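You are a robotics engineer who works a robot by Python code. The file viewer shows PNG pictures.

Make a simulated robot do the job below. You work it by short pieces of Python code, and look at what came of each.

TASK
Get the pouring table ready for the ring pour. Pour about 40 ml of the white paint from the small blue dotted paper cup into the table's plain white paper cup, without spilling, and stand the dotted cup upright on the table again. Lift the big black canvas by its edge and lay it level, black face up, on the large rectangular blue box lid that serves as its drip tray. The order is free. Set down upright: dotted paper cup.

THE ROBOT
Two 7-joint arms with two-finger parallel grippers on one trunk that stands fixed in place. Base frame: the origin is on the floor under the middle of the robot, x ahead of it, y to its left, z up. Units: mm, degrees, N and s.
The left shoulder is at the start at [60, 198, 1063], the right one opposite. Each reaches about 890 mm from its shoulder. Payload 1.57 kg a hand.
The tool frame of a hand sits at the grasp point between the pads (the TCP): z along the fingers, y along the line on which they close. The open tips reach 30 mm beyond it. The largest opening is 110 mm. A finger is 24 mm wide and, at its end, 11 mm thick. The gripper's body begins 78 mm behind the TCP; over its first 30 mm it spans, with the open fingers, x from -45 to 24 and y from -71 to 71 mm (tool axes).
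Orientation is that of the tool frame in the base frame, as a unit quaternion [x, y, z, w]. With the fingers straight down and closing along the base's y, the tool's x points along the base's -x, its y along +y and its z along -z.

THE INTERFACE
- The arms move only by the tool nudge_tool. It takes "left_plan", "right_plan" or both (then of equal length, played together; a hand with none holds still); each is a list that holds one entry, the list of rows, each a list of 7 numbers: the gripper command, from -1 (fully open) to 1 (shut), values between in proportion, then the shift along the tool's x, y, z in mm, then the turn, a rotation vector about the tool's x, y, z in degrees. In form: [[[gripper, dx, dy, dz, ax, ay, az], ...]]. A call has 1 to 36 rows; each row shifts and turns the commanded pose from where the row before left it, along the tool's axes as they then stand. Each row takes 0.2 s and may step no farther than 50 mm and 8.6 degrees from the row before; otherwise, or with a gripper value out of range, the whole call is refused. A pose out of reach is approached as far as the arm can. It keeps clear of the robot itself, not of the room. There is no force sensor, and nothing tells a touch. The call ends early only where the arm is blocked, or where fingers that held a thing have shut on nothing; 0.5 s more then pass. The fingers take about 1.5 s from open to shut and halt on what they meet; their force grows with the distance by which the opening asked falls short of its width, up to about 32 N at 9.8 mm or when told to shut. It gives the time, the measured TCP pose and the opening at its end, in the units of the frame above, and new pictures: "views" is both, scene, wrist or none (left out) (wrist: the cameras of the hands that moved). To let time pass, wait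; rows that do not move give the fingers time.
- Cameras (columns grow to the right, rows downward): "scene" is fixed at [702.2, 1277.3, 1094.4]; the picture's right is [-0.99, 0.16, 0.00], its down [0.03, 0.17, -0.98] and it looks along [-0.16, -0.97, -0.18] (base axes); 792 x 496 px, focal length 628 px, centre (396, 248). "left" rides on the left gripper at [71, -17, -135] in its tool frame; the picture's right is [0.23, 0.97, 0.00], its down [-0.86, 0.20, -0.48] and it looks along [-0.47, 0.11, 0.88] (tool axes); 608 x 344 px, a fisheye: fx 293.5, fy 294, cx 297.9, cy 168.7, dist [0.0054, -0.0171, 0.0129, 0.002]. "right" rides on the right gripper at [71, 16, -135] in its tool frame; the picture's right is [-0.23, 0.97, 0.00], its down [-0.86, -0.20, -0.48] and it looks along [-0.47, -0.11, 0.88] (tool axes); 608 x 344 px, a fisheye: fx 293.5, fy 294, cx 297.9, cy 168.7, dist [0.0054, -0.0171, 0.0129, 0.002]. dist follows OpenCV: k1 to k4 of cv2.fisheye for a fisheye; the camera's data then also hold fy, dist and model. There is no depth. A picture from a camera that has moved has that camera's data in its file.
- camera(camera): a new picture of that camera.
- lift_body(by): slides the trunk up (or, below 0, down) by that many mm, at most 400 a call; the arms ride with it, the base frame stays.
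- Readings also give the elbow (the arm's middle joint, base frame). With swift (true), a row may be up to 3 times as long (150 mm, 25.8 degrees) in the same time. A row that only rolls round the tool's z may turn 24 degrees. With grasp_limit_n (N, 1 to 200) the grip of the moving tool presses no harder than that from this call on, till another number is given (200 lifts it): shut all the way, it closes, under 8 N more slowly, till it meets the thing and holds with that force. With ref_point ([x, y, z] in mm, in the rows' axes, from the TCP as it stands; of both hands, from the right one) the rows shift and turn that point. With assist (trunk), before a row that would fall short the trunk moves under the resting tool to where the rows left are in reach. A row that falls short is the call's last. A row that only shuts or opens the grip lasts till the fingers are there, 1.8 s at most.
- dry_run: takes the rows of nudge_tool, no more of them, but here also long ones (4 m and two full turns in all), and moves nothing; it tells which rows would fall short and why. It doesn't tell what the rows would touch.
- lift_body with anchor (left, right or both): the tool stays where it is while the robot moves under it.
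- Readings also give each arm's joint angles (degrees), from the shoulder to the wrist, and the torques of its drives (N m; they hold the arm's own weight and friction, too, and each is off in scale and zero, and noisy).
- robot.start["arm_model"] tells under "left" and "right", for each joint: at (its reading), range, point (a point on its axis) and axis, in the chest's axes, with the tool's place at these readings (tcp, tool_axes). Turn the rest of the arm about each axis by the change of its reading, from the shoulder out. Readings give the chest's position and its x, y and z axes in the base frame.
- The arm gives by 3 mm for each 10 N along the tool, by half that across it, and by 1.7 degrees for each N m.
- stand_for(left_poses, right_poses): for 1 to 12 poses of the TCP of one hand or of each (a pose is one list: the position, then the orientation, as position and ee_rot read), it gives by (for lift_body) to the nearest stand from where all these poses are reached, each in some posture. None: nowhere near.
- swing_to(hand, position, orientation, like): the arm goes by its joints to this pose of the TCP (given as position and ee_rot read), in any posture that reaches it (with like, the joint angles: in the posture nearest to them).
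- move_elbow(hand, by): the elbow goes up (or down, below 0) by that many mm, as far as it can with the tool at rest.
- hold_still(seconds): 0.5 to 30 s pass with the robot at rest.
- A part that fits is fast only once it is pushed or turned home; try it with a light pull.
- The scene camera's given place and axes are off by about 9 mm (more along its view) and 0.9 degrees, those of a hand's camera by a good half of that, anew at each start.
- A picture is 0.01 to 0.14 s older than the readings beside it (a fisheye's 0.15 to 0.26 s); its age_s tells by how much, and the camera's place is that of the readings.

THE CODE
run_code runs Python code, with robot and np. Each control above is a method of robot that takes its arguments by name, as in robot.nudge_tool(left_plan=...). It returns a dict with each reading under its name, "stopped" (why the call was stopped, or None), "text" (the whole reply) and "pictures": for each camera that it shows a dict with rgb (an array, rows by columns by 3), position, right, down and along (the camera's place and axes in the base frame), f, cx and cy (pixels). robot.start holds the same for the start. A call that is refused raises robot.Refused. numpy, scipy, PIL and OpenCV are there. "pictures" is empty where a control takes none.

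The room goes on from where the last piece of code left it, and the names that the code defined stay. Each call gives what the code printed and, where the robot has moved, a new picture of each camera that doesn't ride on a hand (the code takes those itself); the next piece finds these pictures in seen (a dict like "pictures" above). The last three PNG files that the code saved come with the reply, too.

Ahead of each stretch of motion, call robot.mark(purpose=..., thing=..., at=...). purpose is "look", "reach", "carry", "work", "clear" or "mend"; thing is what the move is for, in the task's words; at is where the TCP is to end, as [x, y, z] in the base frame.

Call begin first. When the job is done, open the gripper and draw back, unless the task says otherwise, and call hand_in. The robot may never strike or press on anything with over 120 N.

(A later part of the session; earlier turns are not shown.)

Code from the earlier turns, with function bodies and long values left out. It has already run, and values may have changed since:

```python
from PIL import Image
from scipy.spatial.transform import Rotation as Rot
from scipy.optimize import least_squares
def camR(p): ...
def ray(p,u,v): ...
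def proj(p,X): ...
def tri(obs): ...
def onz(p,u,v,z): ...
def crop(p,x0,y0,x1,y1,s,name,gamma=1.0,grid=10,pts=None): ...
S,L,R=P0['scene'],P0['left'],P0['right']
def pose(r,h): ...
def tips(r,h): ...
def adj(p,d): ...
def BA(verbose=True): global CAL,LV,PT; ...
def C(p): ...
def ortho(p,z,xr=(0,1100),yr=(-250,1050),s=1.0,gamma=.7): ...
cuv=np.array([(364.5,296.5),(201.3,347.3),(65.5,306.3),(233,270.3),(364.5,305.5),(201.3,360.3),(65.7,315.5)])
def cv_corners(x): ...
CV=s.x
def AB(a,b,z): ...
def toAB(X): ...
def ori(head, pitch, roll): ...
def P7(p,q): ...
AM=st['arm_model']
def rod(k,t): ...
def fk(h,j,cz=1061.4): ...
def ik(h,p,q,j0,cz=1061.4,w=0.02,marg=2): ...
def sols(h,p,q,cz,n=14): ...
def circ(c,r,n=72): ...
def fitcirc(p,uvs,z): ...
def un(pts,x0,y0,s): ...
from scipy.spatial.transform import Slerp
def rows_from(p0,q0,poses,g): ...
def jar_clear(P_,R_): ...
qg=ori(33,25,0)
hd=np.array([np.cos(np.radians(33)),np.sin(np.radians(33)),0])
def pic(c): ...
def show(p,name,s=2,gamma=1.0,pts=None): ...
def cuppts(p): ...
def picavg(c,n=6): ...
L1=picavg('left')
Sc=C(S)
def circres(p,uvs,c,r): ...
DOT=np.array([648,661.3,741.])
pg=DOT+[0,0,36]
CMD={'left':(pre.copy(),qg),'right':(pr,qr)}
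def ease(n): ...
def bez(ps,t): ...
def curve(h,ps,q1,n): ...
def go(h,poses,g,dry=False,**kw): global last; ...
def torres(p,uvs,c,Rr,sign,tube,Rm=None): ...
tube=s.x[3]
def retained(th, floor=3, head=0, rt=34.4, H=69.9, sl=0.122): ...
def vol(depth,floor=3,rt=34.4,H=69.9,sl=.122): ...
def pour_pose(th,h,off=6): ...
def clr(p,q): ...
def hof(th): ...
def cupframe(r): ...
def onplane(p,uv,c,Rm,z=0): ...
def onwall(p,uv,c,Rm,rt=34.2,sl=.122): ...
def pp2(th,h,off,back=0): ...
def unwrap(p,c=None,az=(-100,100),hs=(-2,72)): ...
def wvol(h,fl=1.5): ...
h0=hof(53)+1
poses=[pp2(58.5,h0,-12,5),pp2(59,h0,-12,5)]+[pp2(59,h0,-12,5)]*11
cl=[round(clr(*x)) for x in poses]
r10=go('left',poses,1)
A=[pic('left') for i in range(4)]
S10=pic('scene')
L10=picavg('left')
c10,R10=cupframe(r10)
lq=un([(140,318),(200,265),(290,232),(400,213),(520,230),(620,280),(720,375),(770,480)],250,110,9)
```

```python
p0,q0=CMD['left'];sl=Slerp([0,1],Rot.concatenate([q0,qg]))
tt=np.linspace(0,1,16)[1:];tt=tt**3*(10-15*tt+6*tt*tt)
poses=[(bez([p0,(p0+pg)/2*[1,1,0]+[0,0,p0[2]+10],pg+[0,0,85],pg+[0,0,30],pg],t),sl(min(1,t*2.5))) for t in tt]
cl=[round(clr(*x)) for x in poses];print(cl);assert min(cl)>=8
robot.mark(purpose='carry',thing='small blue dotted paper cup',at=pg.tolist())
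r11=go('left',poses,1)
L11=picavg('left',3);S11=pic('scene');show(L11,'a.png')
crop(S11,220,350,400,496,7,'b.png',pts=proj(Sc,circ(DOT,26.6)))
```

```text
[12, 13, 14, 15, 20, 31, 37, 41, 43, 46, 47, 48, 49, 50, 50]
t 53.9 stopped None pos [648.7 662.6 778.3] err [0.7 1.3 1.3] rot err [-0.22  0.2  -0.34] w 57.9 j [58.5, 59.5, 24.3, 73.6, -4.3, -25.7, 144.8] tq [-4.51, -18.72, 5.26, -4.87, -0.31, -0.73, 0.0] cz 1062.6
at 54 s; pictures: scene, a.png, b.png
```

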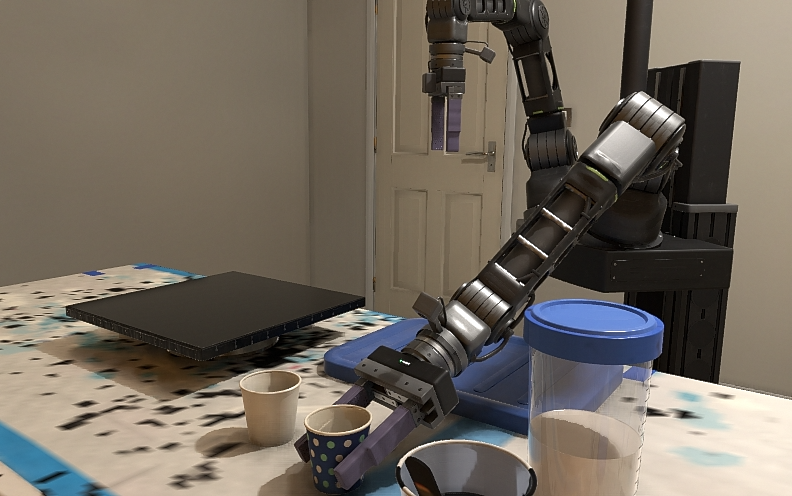

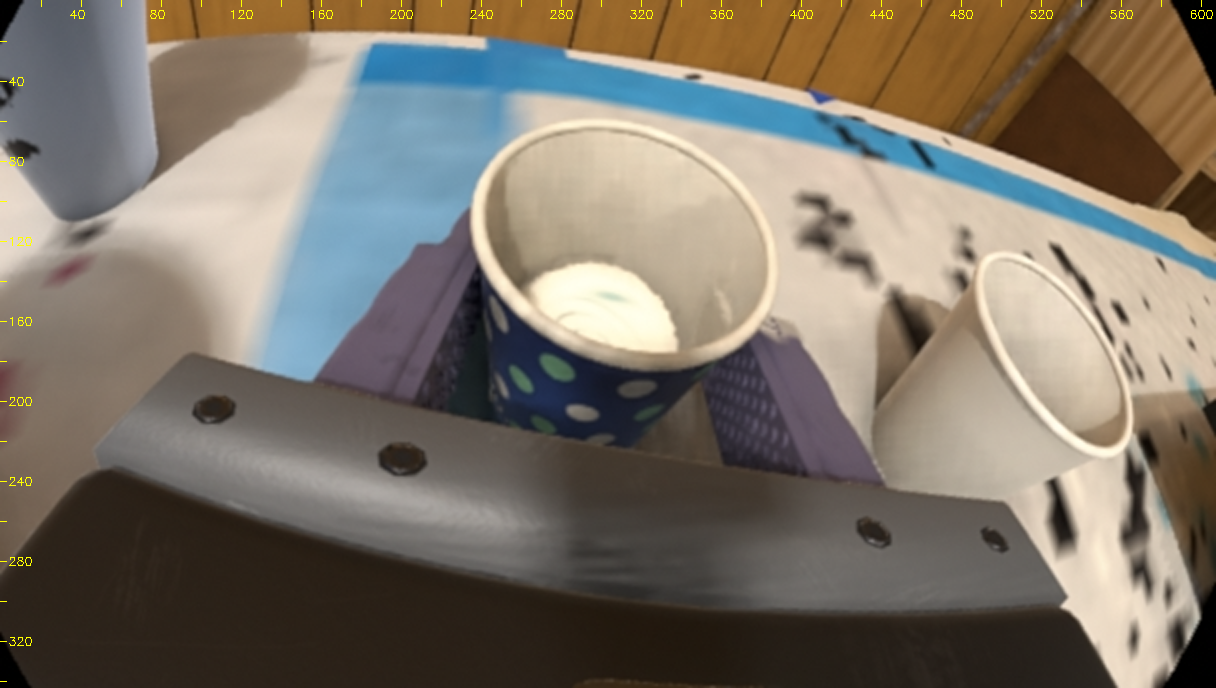

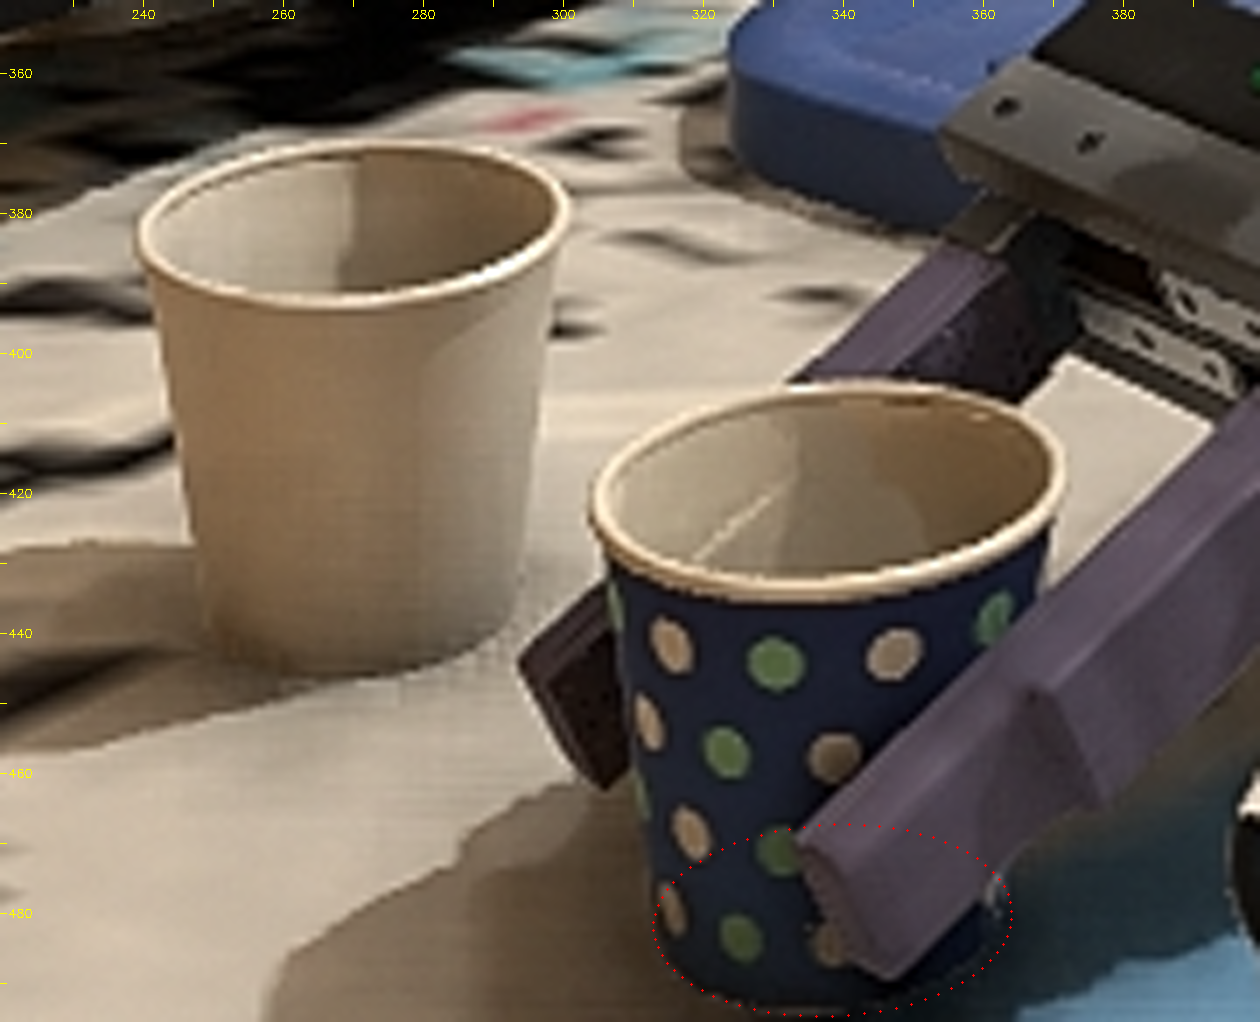

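```python
back1=np.array([575,530,945.])
robot.mark(purpose='clear',thing='small blue dotted paper cup',at=back1.tolist())
r12=go('left',[CMD['left']],-1)
pic('left');L12=picavg('left',4)
crop(L12,220,45,410,190,6,'a.png',1.5);show(L12,'b.png')
```

```text
t 55.5 stopped None pos [647.7 661.7 778.6] err [-0.3  0.4  1.6] rot err [-0.12  0.21  0.19] w 109.9 j [58.3, 59.6, 24.0, 73.7, -3.6, -26.3, 144.5] tq [-4.27, -19.3, 5.7, -4.96, -0.41, -0.95, 0.01] cz 1062.5
at 55 s; pictures: scene, a.png, b.png
```

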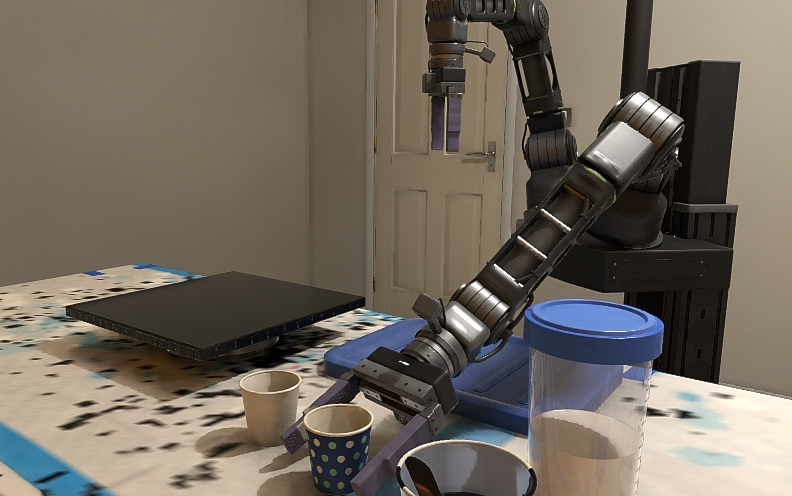

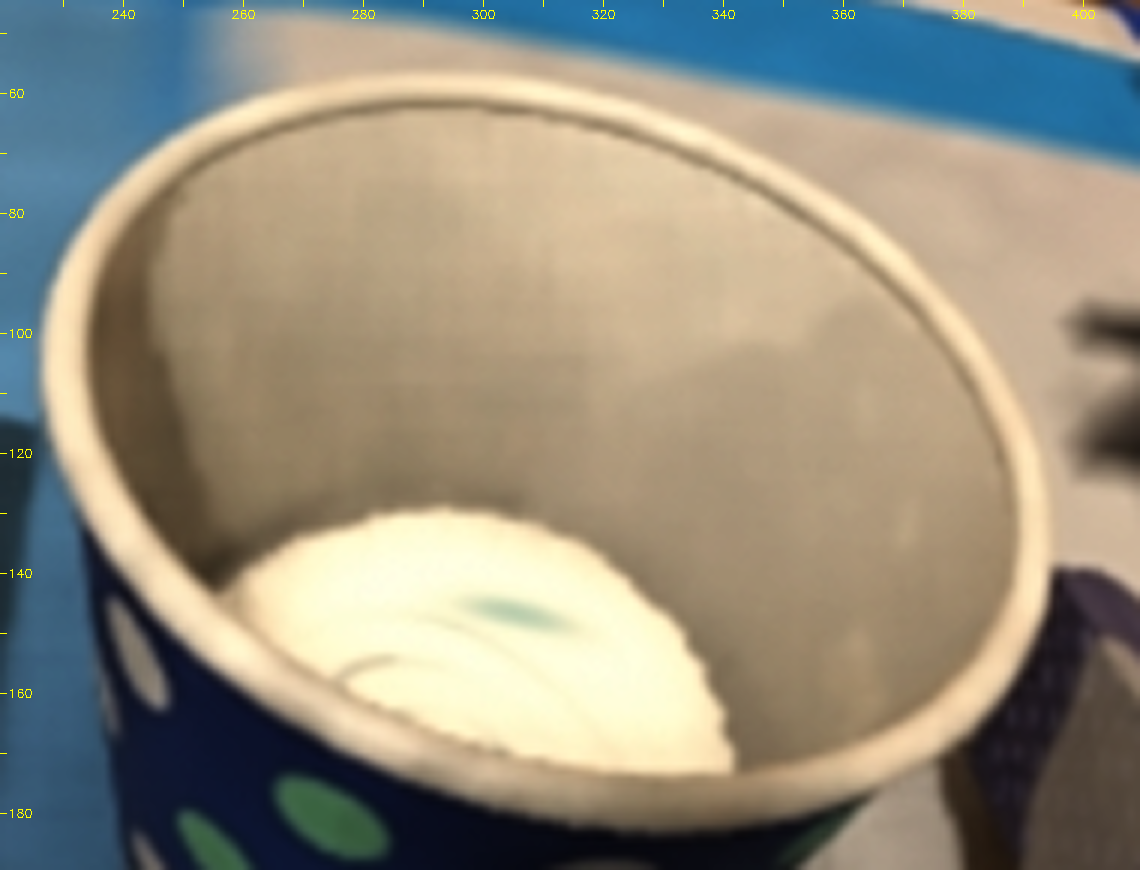

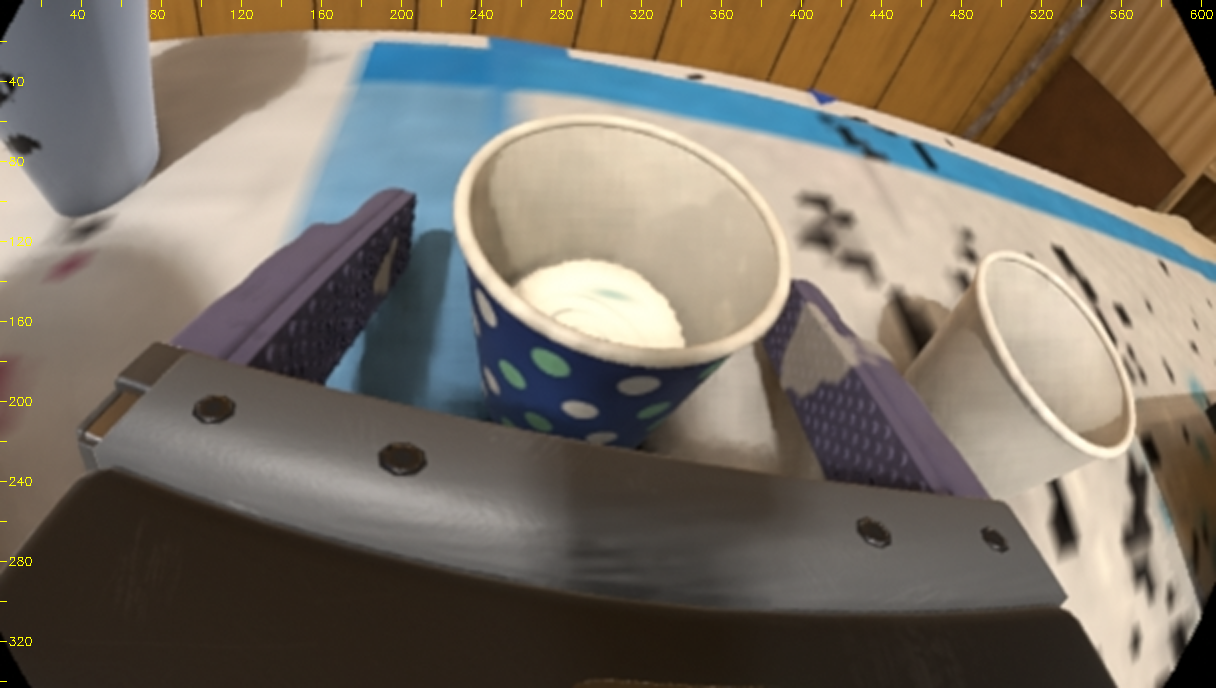

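```python
d_out=un([(41,350),(60,270),(130,170),(250,103),(445,71),(640,102),(850,208),(1000,365),(1052,530),(1025,655),(890,785),(680,832),(480,803),(310,730),(160,615),(75,495)],220,45,6)
d_in=un([(86,350),(108,250),(190,168),(450,103),(650,137),(830,230),(975,385),(1017,535),(975,665),(850,745),(680,775),(500,750),(335,685),(190,570),(115,455)],220,45,6)
liq=un([(230,580),(300,538),(380,515),(450,508),(540,522),(610,560),(680,630),(722,700),(735,760)],220,45,6)
s=least_squares(lambda x:np.concatenate([torres(L12,d_out,x[:3],37.1-tube,1,tube),torres(L12,d_in,x[:3],37.1-tube,-1,tube)]),[648,661,810],diff_step=1e-5);print(s.x,np.abs(s.fun).max());rc=s.x
d=-np.array([onwall(L12,uv,rc,np.eye(3),34.25,.122)[2] for uv in liq]);print(d,vol(31.1,1.5)-vol(np.median(d[1:7])+1.4,1.5))
s=least_squares(lambda x:torres(L12,liq,np.array([rc[0],rc[1],x[0]]),x[1],0,0),[770,30],diff_step=1e-5);print('liq',s.x,rc[2]-s.x[0])
back1=np.array([585,555,945.]);qb=ori(20,31,0)
r13=go('left',curve('left',[pg-hd*50+[0,0,23],pg-hd*85+[0,0,85],back1],qb,11),-1)
pic('left');L13=picavg('left');show(L13,'a.png',pts=cuppts(L13));crop(L13,300,90,410,200,10,'b.png',1.3)
```

```text
[650.53 663.54 809.22] 0.4611049017652946
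[49.28 47.91 46.59 45.21 44.   44.24 45.23 45.81 47.11] 42.8961227454589
liq [768.32  24.9 ] 40.90250651572342
t 58.0 stopped None pos [583.4 554.4 946.1] err [-1.6 -0.6  1.1] rot err [ 0.11  0.01 -0.08] w 109.9 j [68.7, 22.0, 35.2, 108.8, -3.6, -14.0, 149.1] tq [-2.8, -14.32, 5.66, -6.0, -0.25, -0.83, 0.06] cz 1062.5
at 58 s; pictures: scene, a.png, b.png
```

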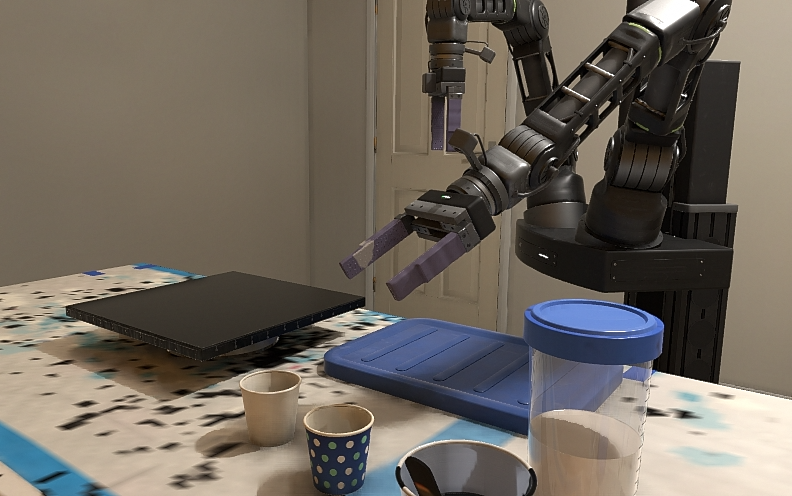

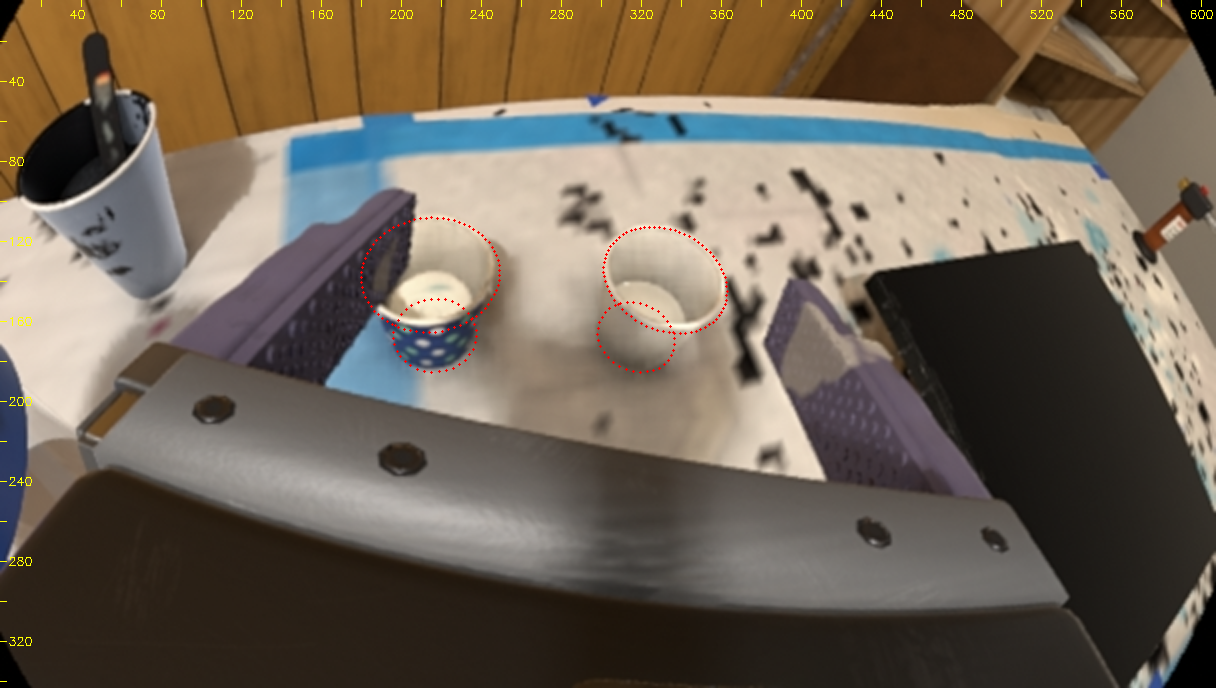

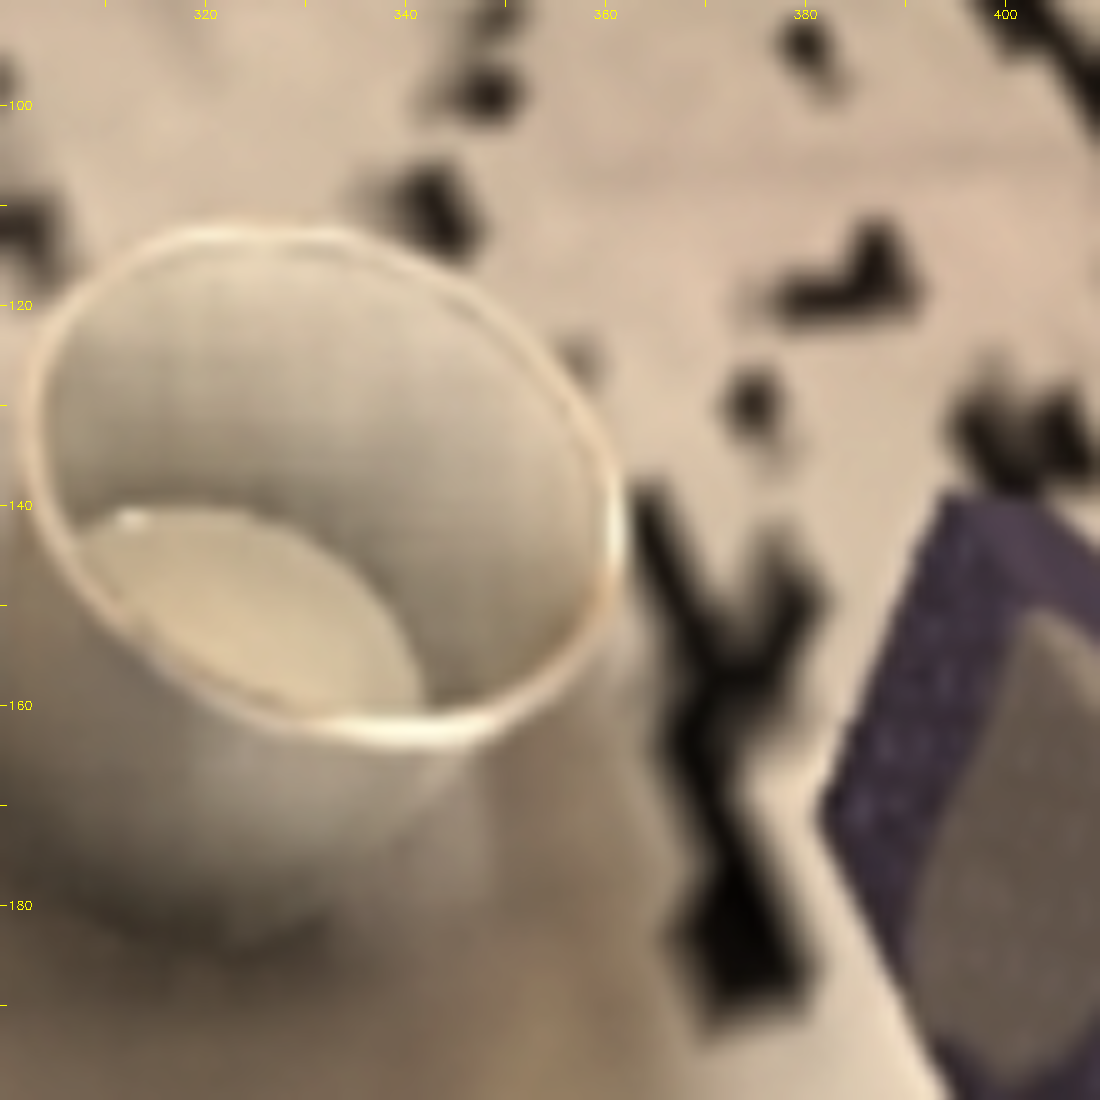

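```python
wm=un([(32,430),(70,310),(170,243),(270,233),(400,258),(520,340),(615,520),(570,655),(410,733),(270,710),(110,610)],300,90,10)
s=least_squares(lambda x:torres(L13,wm,np.array([x[0],x[1],810.4]),x[2],0,0),[719,550,35],diff_step=1e-5);wc=np.array([*s.x[:2],741]);print(s.x,np.abs(s.fun).max())
le=un([(85,527),(190,503),(260,516),(330,553),(390,610),(422,680)],300,90,10)
hs=[round(float(onwall(L13,uv,wc,np.eye(3),25.9,.115)[2]),1) for uv in le];print(hs,wvol(np.median(hs)))
# canvas refit
L13c=C(L13)
def cvres(x):
    K=cv_corners(x)
    return np.concatenate([(proj(Sc,K[:7])-cuv).ravel(),proj(C(R),K[0])[0]-[402,156],(proj(C(L1),K[[1,2,5]])-[[471,163],[569,171],[465,170]]).ravel()])
s=least_squares(cvres,CV);CV=s.x;print(CV,np.degrees(CV[3]),s.fun);print(toAB(cv_corners(CV)))
def rrect(ac,bc,la,lb,rad,z,ang=0):
    out=[]
    for k,(sa,sb) in enumerate([(1,1),(-1,1),(-1,-1),(1,-1)]):
        for t in np.linspace(0,90,10)+90*k: out.append([sa*(la/2-rad)+rad*np.cos(np.radians(t)),sb*(lb/2-rad)+rad*np.sin(np.radians(t))])
    out=np.array(out);o=[]
    for a,b in zip(out,np.roll(out,-1,0)):
        n=max(1,int(np.linalg.norm(a-b)/8));o+=[a+(b-a)*i/n for i in range(n)]
    return np.array([AB(ac+a,bc+b,z) for a,b in o])
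lid=lambda z:rrect(567,-28,280,400,45,z)
crop(S,310,300,660,450,4,'a.png',0.7,pts=proj(Sc,np.concatenate([lid(741),lid(767)])))
crop(L,60,0,320,240,4,'b.png',0.8,pts=proj(C(L),np.concatenate([lid(741),lid(767),[AB(385,b,741) for b in range(-700,300,10)]])))
crop(R,220,0,608,260,3,'c.png',0.8,pts=proj(C(R),np.concatenate([lid(741),lid(767),[AB(385,b,741) for b in range(-700,300,10)]])))
```

```text
[720.52 551.74  34.83] 0.2515113809298504
[20.6, 21.0, 21.0, 20.8, 21.0, 20.7] 45.07645999079969
[812.08 174.64 811.95   0.78 354.07 354.24  17.02] 44.71097767332863 [-0.1   0.26 -0.26  0.79 -0.08 -1.29  0.02  0.36 -0.16  0.43  0.23 -0.13
  0.5  -0.62 -0.45  0.02  0.24  0.08 -0.14 -0.64 -0.56 -0.08]
[[ 521.57 -272.73  811.95]
 [ 875.64 -274.52  811.95]
 [ 873.85 -628.75  811.95]
 [ 519.78 -626.96  811.95]
 [ 521.57 -272.73  794.93]
 [ 875.64 -274.52  794.93]
 [ 873.85 -628.75  794.93]
 [ 519.78 -626.96  794.93]]
at 58 s; pictures: a.png, b.png, c.png
```

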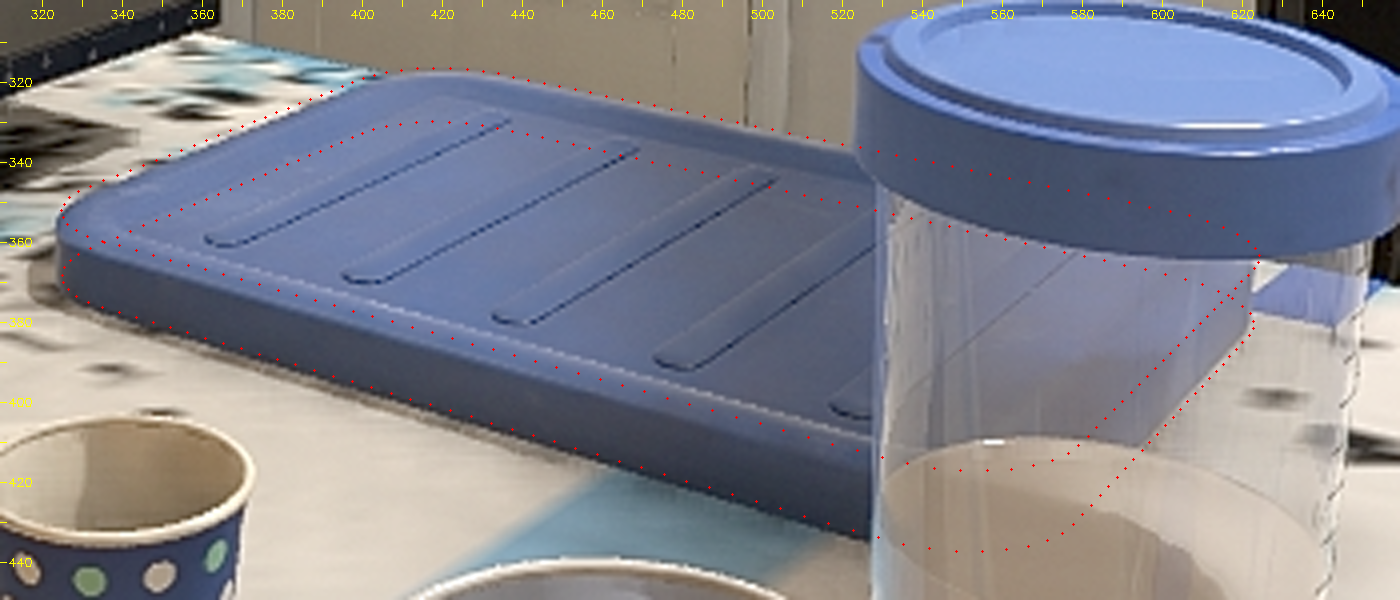

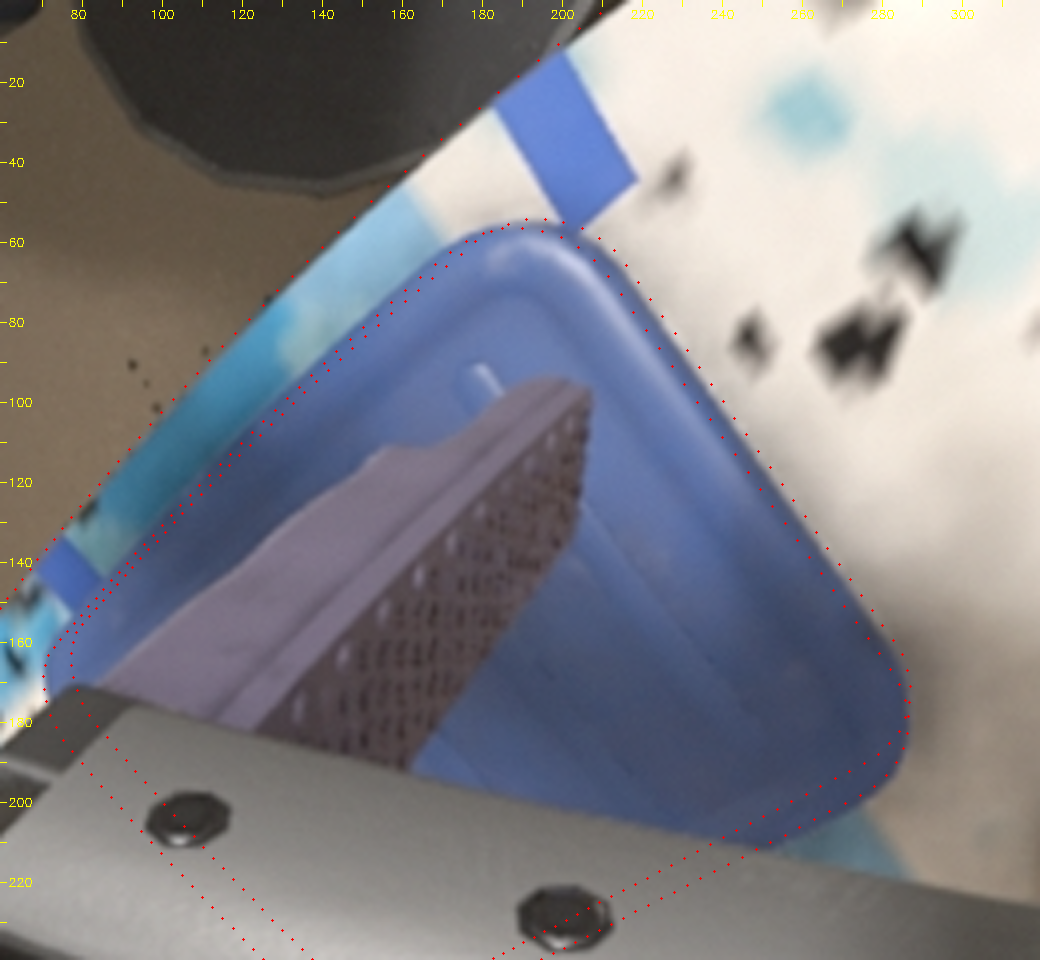

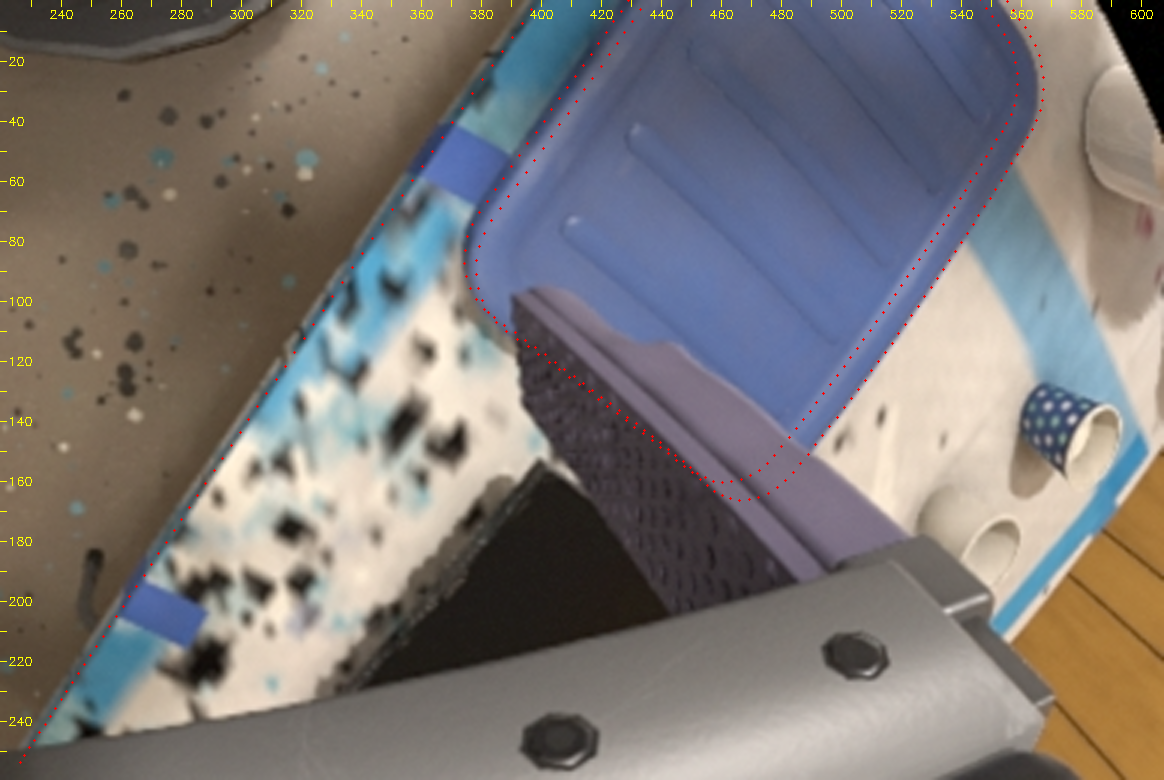

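```python
def cposes(phi,roll=90,dep=45):
    t=np.radians(phi);da=dep-30*np.cos(t)-12*abs(np.sin(t))   # TCP inside the edge
    db=-(177-da)*np.tan(t);q=ori(45+phi,0,roll)
    return AB(520.7+da,-450.7+db,806),AB(424-dep+da,-29+db,776.5),q
rgR=np.array(AM['right']['range'])
def best(h,p,q,j0,cz):
    rg=np.array(AM[h]['range']);Rt=q.as_matrix()
    def f(j):
        P_,R_,_=fk(h,j,cz);m=np.minimum(j-rg[:,0],rg[:,1]-j)
        return np.concatenate([P_-p,np.degrees(Rot.from_matrix(R_@Rt.T).as_rotvec())*4,np.exp(-m/12),.001*(j-j0)])
    s=least_squares(f,j0,max_nfev=80);j=s.x
    return j,np.minimum(j-rg[:,0],rg[:,1]-j).min(),np.linalg.norm(s.fun[:6])
for phi in (0,8,12,16,20):
    a,b,q=cposes(phi)
    print(phi,robot.stand_for(right_poses=[P7(a,q),P7(a+[0,0,50],q),P7(b+[0,0,70],q),P7(b,q),P7(b-q.apply([0,0,70]),q)])['text'])
    for cz in (760,810,860,910):
        ja,ma,ea=best('right',a,q,np.array([-5,50,-3,87,-70,-53,-58.]),cz)
        jb,mb,eb=best('right',b,q,np.array([-60,35,0,140,10,-70,-95.]),cz)
        jc,mc,ec=best('right',b-q.apply([0,0,70]),q,jb,cz)
        print('  ',cz,ja.round(0),round(ma),round(ea,1),jb.round(0),round(mb),jc.round(0),round(mc),fk('right',jb,cz)[2][5].round(0))
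```

```text
0 by: -400.0
   760 [ -5.  37.   9.  98. -51. -38. -74.] 43 0.0 [-102.   35.  -25.  139.   36.  -61.  -98.] 8 [-107.   26.  -21.  150.   45.  -66. -101.] -3 [127.  86. 776.]
   810 [  2.  43.  14.  99. -50. -40. -82.] 41 0.0 [-107.   48.  -30.  139.   36.  -64.  -85.] 8 [-113.   41.  -25.  150.   45.  -70.  -87.] -3 [127.  86. 776.]
   860 [  8.  50.  20.  98. -51. -42. -90.] 39 0.0 [-111.   61.  -31.  137.   39.  -67.  -74.] 10 [-117.   56.  -25.  148.   47.  -72.  -75.] -1 [127.  86. 777.]
   910 [ 14.  58.  25.  96. -53. -42. -96.] 39 0.0 [-114.   73.  -30.  134.   43.  -68.  -67.] 13 [-120.   69.  -23.  144.   52.  -74.  -66.] 3 [127.  86. 777.]
8 by: -500.0
   760 [  4.  41.  15.  89. -77. -39. -55.] 42 0.0 [-97.  32. -32. 144.  14. -62. -88.] 3 [-102.   21.  -30.  157.   19.  -66.  -94.] -10 [168.  47. 776.]
   810 [  9.  47.  19.  89. -76. -40. -63.] 41 0.0 [-108.   50.  -40.  144.   16.  -68.  -71.] 3 [-114.   43.  -39.  157.   21.  -74.  -73.] -10 [168.  47. 777.]
   860 [ 13.  54.  22.  89. -76. -40. -70.] 41 0.0 [-115.   68.  -42.  142.   22.  -72.  -56.] 5 [-121.   65.  -38.  154.   29.  -77.  -55.] -7 [168.  47. 777.]
   910 [ 17.  61.  24.  86. -78. -41. -74.] 40 0.0 [-118.   82.  -39.  138.   30.  -73.  -48.] 8 [-125.   80.  -33.  150.   38.  -79.  -46.] -3 [168.  47. 777.]
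12 by: -500.0
   760 [  8.  44.  18.  83. -90. -41. -46.] 40 0.0 [-87.  29. -27. 145.   3. -63. -89.] 2 [-93.  18. -31. 159.   5. -67. -92.] -12 [190.  28. 776.]
   810 [ 12.  50.  21.  83. -89. -41. -53.] 40 0.0 [-107.   52.  -45.  145.    7.  -72.  -65.] 2 [-115.   48.  -48.  158.    9.  -78.  -64.] -11 [190.  28. 777.]
   860 [ 10.  55.  16.  83. -85. -45. -58.] 36 0.0 [-118.   76.  -49.  143.   16.  -76.  -44.] 4 [-125.   76.  -46.  156.   22.  -82.  -40.] -9 [190.  28. 777.]
   910 [ 17.  63.  24.  80. -91. -42. -63.] 39 0.0 [-121.   91.  -44.  139.   26.  -77.  -36.] 4 [-128.   90.  -37.  151.   34.  -83.  -32.] -4 [190.  28. 777.]
16 by: None
   760 [  11.   48.   22.   76. -103.  -43.  -36.] 38 0.0 [ -16.   30.   37.  146.   -5.  -61. -117.] 1 [  14.   29.   63.  159.   -5.  -62. -126.] -12 [213.  11. 776.]
   810 [  14.   54.   24.   76. -102.  -43.  -43.] 38 0.0 [   2.   52.   48.  146.  -11.  -66. -139.] 1 [  21.   56.   57.  159.  -14.  -67. -150.] -12 [213.  11. 776.]
   860 [  16.   59.   24.   75. -101.  -44.  -48.] 37 0.0 [ -18.   52.   25.  143.  -17.  -77. -123.] 4 [  22.   69.   45.  156.  -27.  -70. -156.] -9 [213.  11. 777.]
   910 [  18.   65.   25.   73. -103.  -45.  -52.] 36 0.0 [  13.   80.   40.  140.  -31.  -68. -155.] 7 [  24.   78.   35.  151.  -39.  -69. -159.] -4 [213.  11. 776.]
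20 by: None
   760 [  14.   53.   27.   67. -116.  -47.  -27.] 34 0.0 [  -3.   31.   43.  145.  -15.  -55. -117.] 2 [  30.   33.   69.  158.  -17.  -52. -126.] -11 [237.  -6. 776.]
   810 [  17.   58.   28.   68. -115.  -47.  -32.] 34 0.0 [   4.   47.   45.  145.  -20.  -60. -131.] 2 [  28.   50.   56.  158.  -24.  -57. -141.] -11 [237.  -6. 776.]
   860 [  18.   63.   27.   67. -114.  -48.  -38.] 33 0.0 [   6.   59.   40.  143.  -27.  -63. -137.] 4 [  27.   61.   44.  155.  -34.  -60. -147.] -8 [237.  -6. 776.]
   910 [  16.   68.   22.   64. -110.  -51.  -43.] 30 0.0 [  16.   75.   39.  139.  -36.  -61. -148.] 8 [  28.   71.   35.  150.  -45.  -60. -150.] -3 [237.  -6. 776.]
at 58 s; pictures: scene
```

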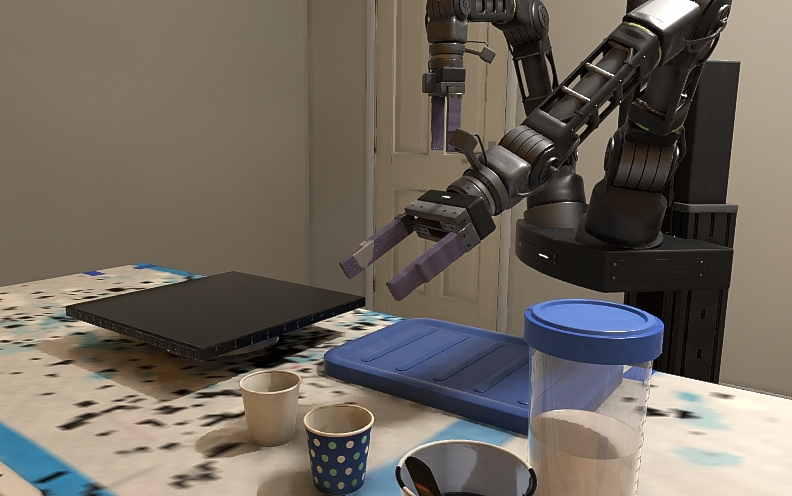

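```python
for phi in (12,16,20):
    a,b,q=cposes(phi)
    for cz in (960,1010,1062):
        ja,ma,ea=best('right',a,q,np.array([16,68,22,64,-110,-51,-43.]),cz)
        jb,mb,eb=best('right',b,q,np.array([16,85,39,130,-36,-61,-148.]),cz)
        jc,mc,ec=best('right',b-q.apply([0,0,70]),q,jb,cz)
        print(phi,cz,ja.round(0),round(ma),round(ea,1),jb.round(0),round(mb),jc.round(0),round(mc),fk('right',jb,cz)[2][[3,5]].round(0).tolist())
CMD['right']=pose(last,'right')
def seg(P0_,P1_,n):
    sl=Slerp([0,1],Rot.concatenate([P0_[1],P1_[1]]));return [(P0_[0]+(P1_[0]-P0_[0])*t,sl(t)) for t in np.linspace(0,1,n+1)[1:]]
for roll in(90,-90):
  for phi in (12,16,20):
    a,b,q=cposes(phi,roll);z=q.apply([0,0,1])
    ps=seg(CMD['right'],(a-z*90+[0,0,10],q),8)+[(a,q),(a+[0,0,50],q)]+seg((a+[0,0,50],q),(b+[0,0,60],q),6)+[(b,q),(b-z*35,q),(b-z*70,q)]
    print(roll,phi,robot.dry_run(right_plan=[rows_from(*CMD['right'],ps,-1)])['text'])
```

```text
12 960 [  25.   73.   35.   76. -102.  -37.  -65.] 44 0.0 [  15.   93.   36.  134.  -37.  -73. -161.] 8 [  25.   93.   28.  145.  -46.  -75. -166.] 2 [[362.0, -235.0, 897.0], [190.0, 28.0, 776.0]]
12 1010 [  24.   79.   32.   71. -103.  -41.  -66.] 39 0.0 [  18.  100.   31.  128.  -45.  -71. -160.] 10 [  29.   99.   23.  137.  -55.  -72. -164.] 8 [[350.0, -238.0, 907.0], [190.0, 28.0, 776.0]]
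12 1062 [  22.   86.   27.   63. -103.  -46.  -66.] 32 0.0 [  20.  106.   26.  120.  -52.  -69. -156.] 12 [  33.  105.   18.  129.  -63.  -69. -161.] 11 [[337.0, -235.0, 926.0], [190.0, 28.0, 776.0]]
16 960 [  24.   75.   34.   69. -113.  -42.  -53.] 39 0.0 [  16.   88.   34.  134.  -40.  -66. -155.] 13 [  27.   86.   28.  145.  -49.  -68. -159.] 2 [[363.0, -254.0, 920.0], [213.0, 11.0, 776.0]]
16 1010 [  23.   82.   31.   62. -114.  -45.  -54.] 36 0.0 [  19.   95.   29.  128.  -48.  -65. -154.] 16 [  30.   93.   22.  138.  -58.  -65. -158.] 9 [[354.0, -255.0, 928.0], [213.0, 11.0, 776.0]]
16 1062 [  22.   89.   27.   53. -113.  -50.  -55.] 29 0.0 [  21.  101.   25.  120.  -56.  -64. -151.] 17 [  34.   99.   18.  129.  -66.  -62. -155.] 17 [[343.0, -251.0, 944.0], [213.0, 11.0, 776.0]]
20 960 [  22.   78.   32.   59. -122.  -48.  -42.] 33 0.0 [  18.   83.   33.  134.  -44.  -60. -149.] 13 [  30.   80.   28.  144.  -54.  -60. -151.] 3 [[361.0, -274.0, 939.0], [237.0, -6.0, 776.0]]
20 1010 [  22.   85.   31.   52. -123.  -51.  -44.] 30 0.0 [  21.   91.   29.  128.  -53.  -59. -148.] 19 [  33.   87.   23.  137.  -63.  -58. -151.] 10 [[354.0, -273.0, 945.0], [237.0, -6.0, 776.0]]
20 1062 [  20.   94.   27.   40. -123.  -56.  -43.] 24 0.0 [  22.   97.   24.  120.  -60.  -59. -145.] 21 [  36.   94.   19.  128.  -71.  -56. -148.] 19 [[346.0, -266.0, 961.0], [237.0, -6.0, 776.0]]
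90 12 right hand would fall short: row 16, 17, 18, 19 (row 16: the arm would meet the robot's body; short by 36.0 mm and 0.0 degrees; the last pose is in reach with the trunk moved by 50.0 mm; with assist the robot looks for a place from which the rows are in reach)
90 16 right hand would fall short: row 16, 17, 18, 19 (row 16: the arm would meet the robot's body; short by 11.0 mm and 0.0 degrees; the last pose is in reach with the trunk moved by 50.0 mm; with assist the robot looks for a place from which the rows are in reach)
90 20 every row is in reach
-90 12 right hand would fall short: row 16, 17, 18, 19 (row 16: the arm would meet the robot's body; short by 35.0 mm and 0.0 degrees; the last pose is in reach with the trunk moved by 50.0 mm; with assist the robot looks for a place from which the rows are in reach)
-90 16 right hand would fall short: row 16, 17, 18, 19 (row 16: the arm would meet the robot's body; short by 15.0 mm and 0.0 degrees; the last pose is in reach with the trunk moved by 50.0 mm; with assist the robot looks for a place from which the rows are in reach)
-90 20 right hand would fall short: row 19 (row 19: the arm would meet the robot's body; short by 3.0 mm and 0.0 degrees; another posture of the arm reaches the last pose; with assist the robot looks for a place from which the rows are in reach)
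at 58 s; pictures: scene
```

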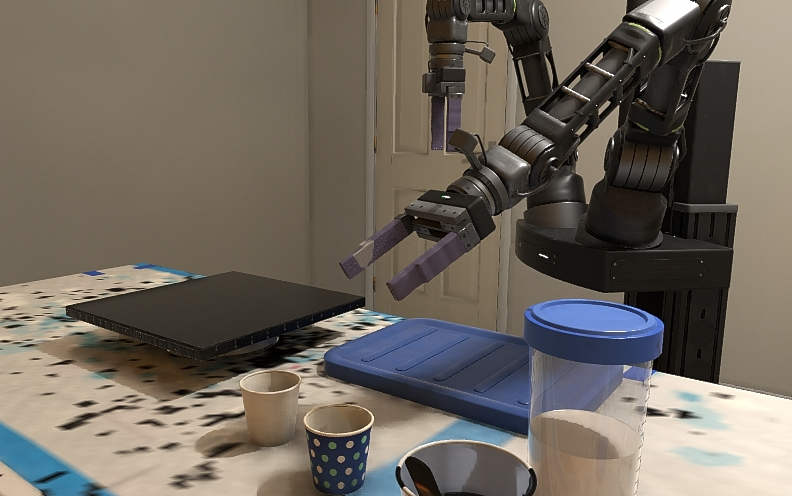

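```python
ga,gb,qc=cposes(20,90,46);ga[2]=810;zc=qc.apply([0,0,1])
preC=ga-zc*80+[0,0,4]
p0,q0=CMD['right'];print(np.degrees((q0.inv()*qc).magnitude()),toAB(ga),toAB(gb))
sl=Slerp([0,1],Rot.concatenate([q0,qc]))
N=24
def trap(n,acc=.25):
    t=(np.arange(n)+.5)/n;v=np.minimum(1,np.minimum(t,1-t)/acc);v=np.sin(v*np.pi/2);return np.cumsum(v)/v.sum()
tr=np.concatenate([trap(N-3),[1,1,1]])
poses=[(bez([p0,preC-zc*50+[-40,0,170],preC-zc*20+[0,0,30],preC],t),sl(min(u,1))) for t,u in zip(trap(N,.35),tr)]
gs=np.minimum(0,-1+np.arange(1,N+1)/10)
body=np.array([[x,y,z] for x in(-24,24) for y in(-61,61) for z in(-78,-128)]+[[x,y,30] for x in(-12,14) for y in(-45,45)],float)
print([round((p+q.apply(body))[:,2].min()) for p,q in poses])
rows=np.array(rows_from(p0,q0,poses,gs));print(np.linalg.norm(rows[:,1:4],axis=1).max(),np.linalg.norm(rows[:,4:],axis=1).max())
qu=ori(65,-4,90)
rest=[(ga,qc),(ga+[0,0,60],qu)]+seg((ga+[0,0,60],qu),(gb+[0,0,40],qu),4)+[(gb-AB(6,0,4),qu),(gb-zc*65,qc)]
print(robot.dry_run(right_plan=[rows_from(p0,q0,poses+rest,0)])['text'])
```

```text
162.47308836542854 [ 534.4  -510.13  810.  ] [391.7  -88.43 776.5 ]
[1066, 1059, 1049, 1034, 1017, 997, 976, 954, 932, 911, 891, 872, 855, 838, 824, 807, 790, 778, 768, 762, 758, 755, 753, 753]
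36.4257555625842 9.441661164456555
every row is in reach
at 58 s; pictures: scene
```

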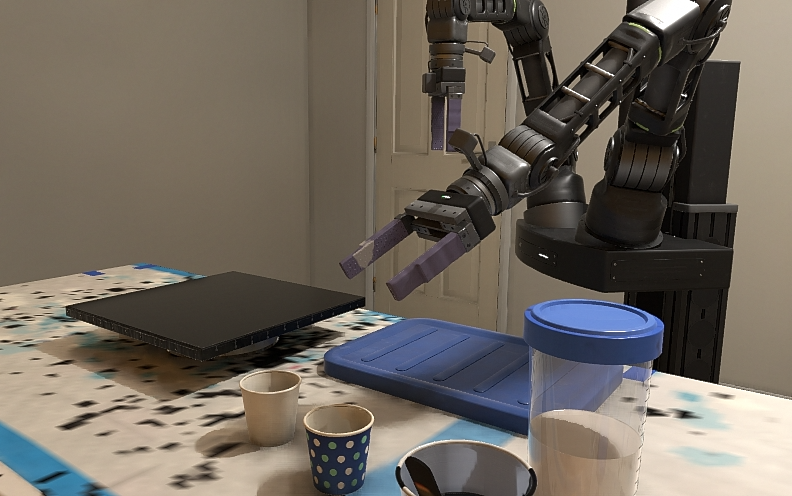

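```python
N=26;tr=np.concatenate([trap(N-2),[1,1]])
poses=[(bez([p0,preC-zc*50+[-40,0,170],preC-zc*20+[0,0,30],preC],t),sl(min(u,1))) for t,u in zip(trap(N,.35),tr)]
gs=np.minimum(0,-1+np.arange(1,N+1)/10)
print([(round(toAB(p+q.apply(body))[:,0].max()),round((p+q.apply(body))[:,2].min())) for p,q in poses[12:]])
assert 'every row' in robot.dry_run(right_plan=[rows_from(p0,q0,poses+rest,0)])['text']
robot.mark(purpose='reach',thing='big black canvas',at=ga.tolist())
r14=go('right',poses,gs)
pic('right');R14=picavg('right',4);S14=pic('scene')
K=cv_corners(CV);E=np.concatenate([np.linspace(K[i],K[j],30) for i,j in((0,3),(4,7))])
show(R14,'a.png',gamma=.6,pts=proj(C(R14),E));crop(S14,150,200,450,380,4,'b.png',.6)
```

```text
[(439, 873), (449, 856), (458, 841), (465, 826), (471, 814), (476, 801), (480, 786), (484, 774), (487, 766), (489, 761), (490, 757), (491, 755), (492, 753), (492, 753)]
t 64.5 stopped None pos [704.3 -55.8 816.6] err [-0.49 -0.46  2.6 ] rot err [-0.08  0.02  0.17] w 55.4 j [6.5, 80.7, -18.3, 58.3, -78.4, -79.0, -53.2] tq [-3.69, -19.56, 1.3, -4.82, 0.49, -1.39, 0.06] cz 1058.4
at 64 s; pictures: scene, a.png, b.png
```

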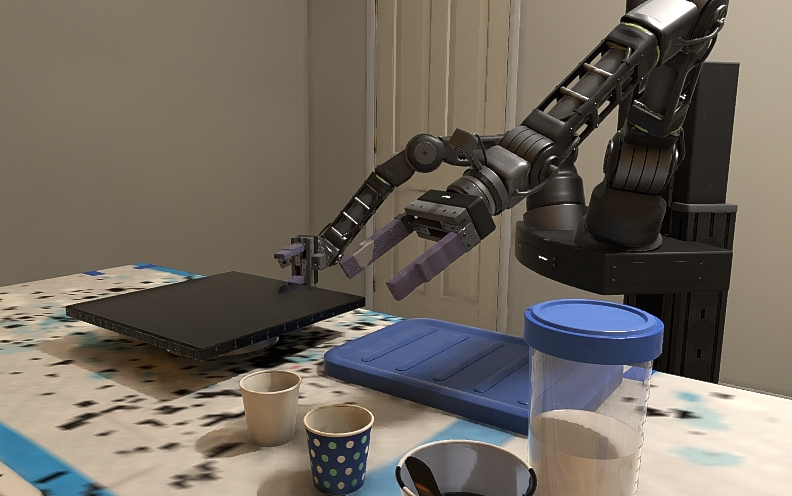

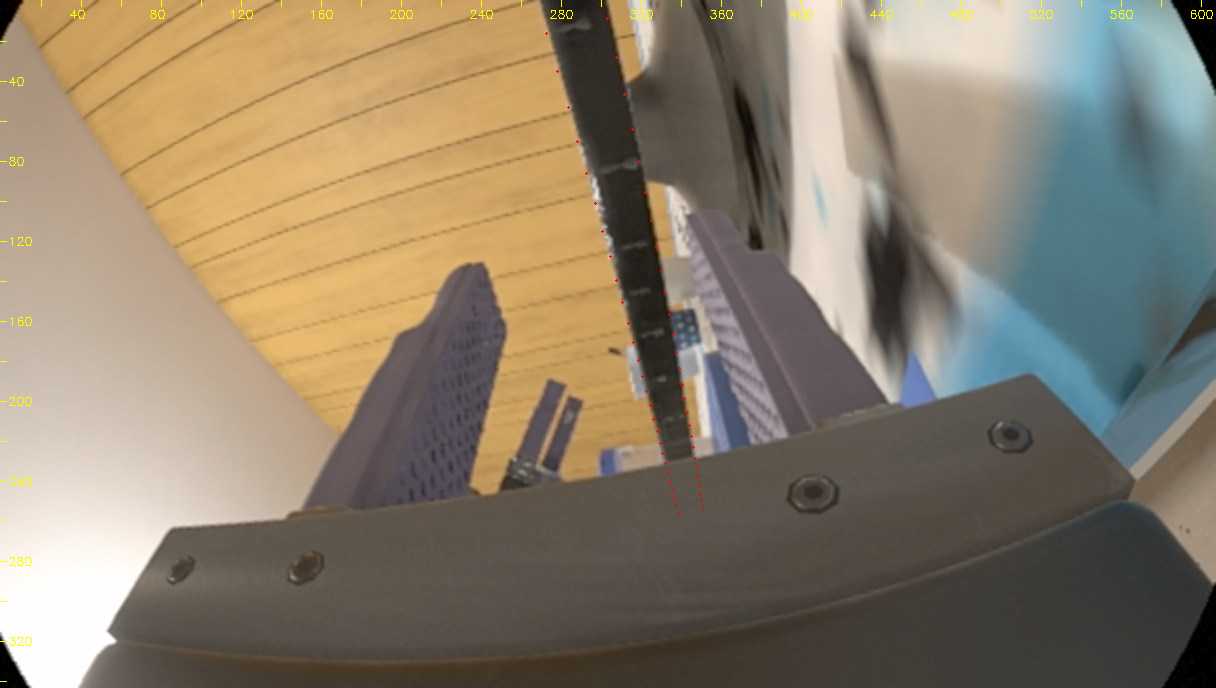

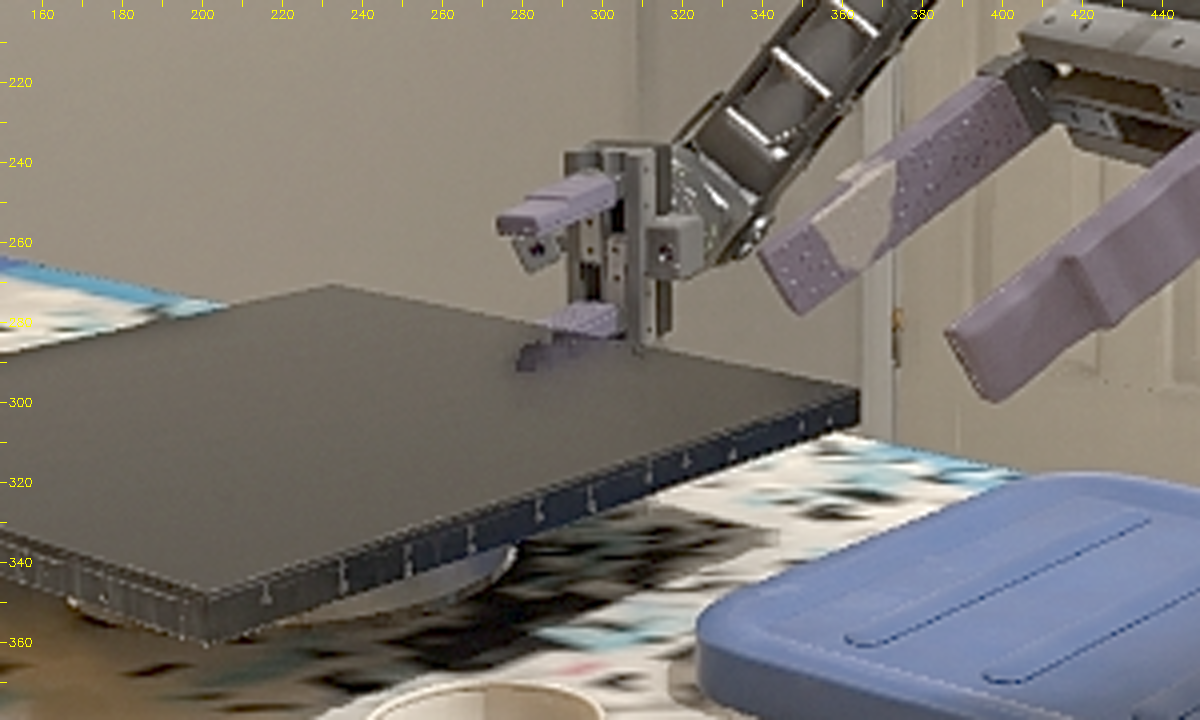

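```python
ga[2]=808.5
r15=go('right',curve('right',[preC+zc*35-[0,0,5],ga],qc,7),0)
R15=pic('right');R15=pic('right');show(R15,'a.png',gamma=.6,pts=proj(C(R15),E))
p,q=pose(r15,'right');print(toAB(p))
```

```text
t 66.2 stopped None pos [738.   15.4 810. ] err [-0.6  -1.76  1.5 ] rot err [-0.08  0.02  0.17] w 55.4 j [5.2, 89.5, -9.2, 43.0, -83.4, -68.8, -47.5] tq [-3.6, -20.77, 2.87, -5.02, 0.68, -1.14, 0.01] cz 1058.4
[ 532.73 -510.96  810.  ]
at 66 s; pictures: scene, a.png
```

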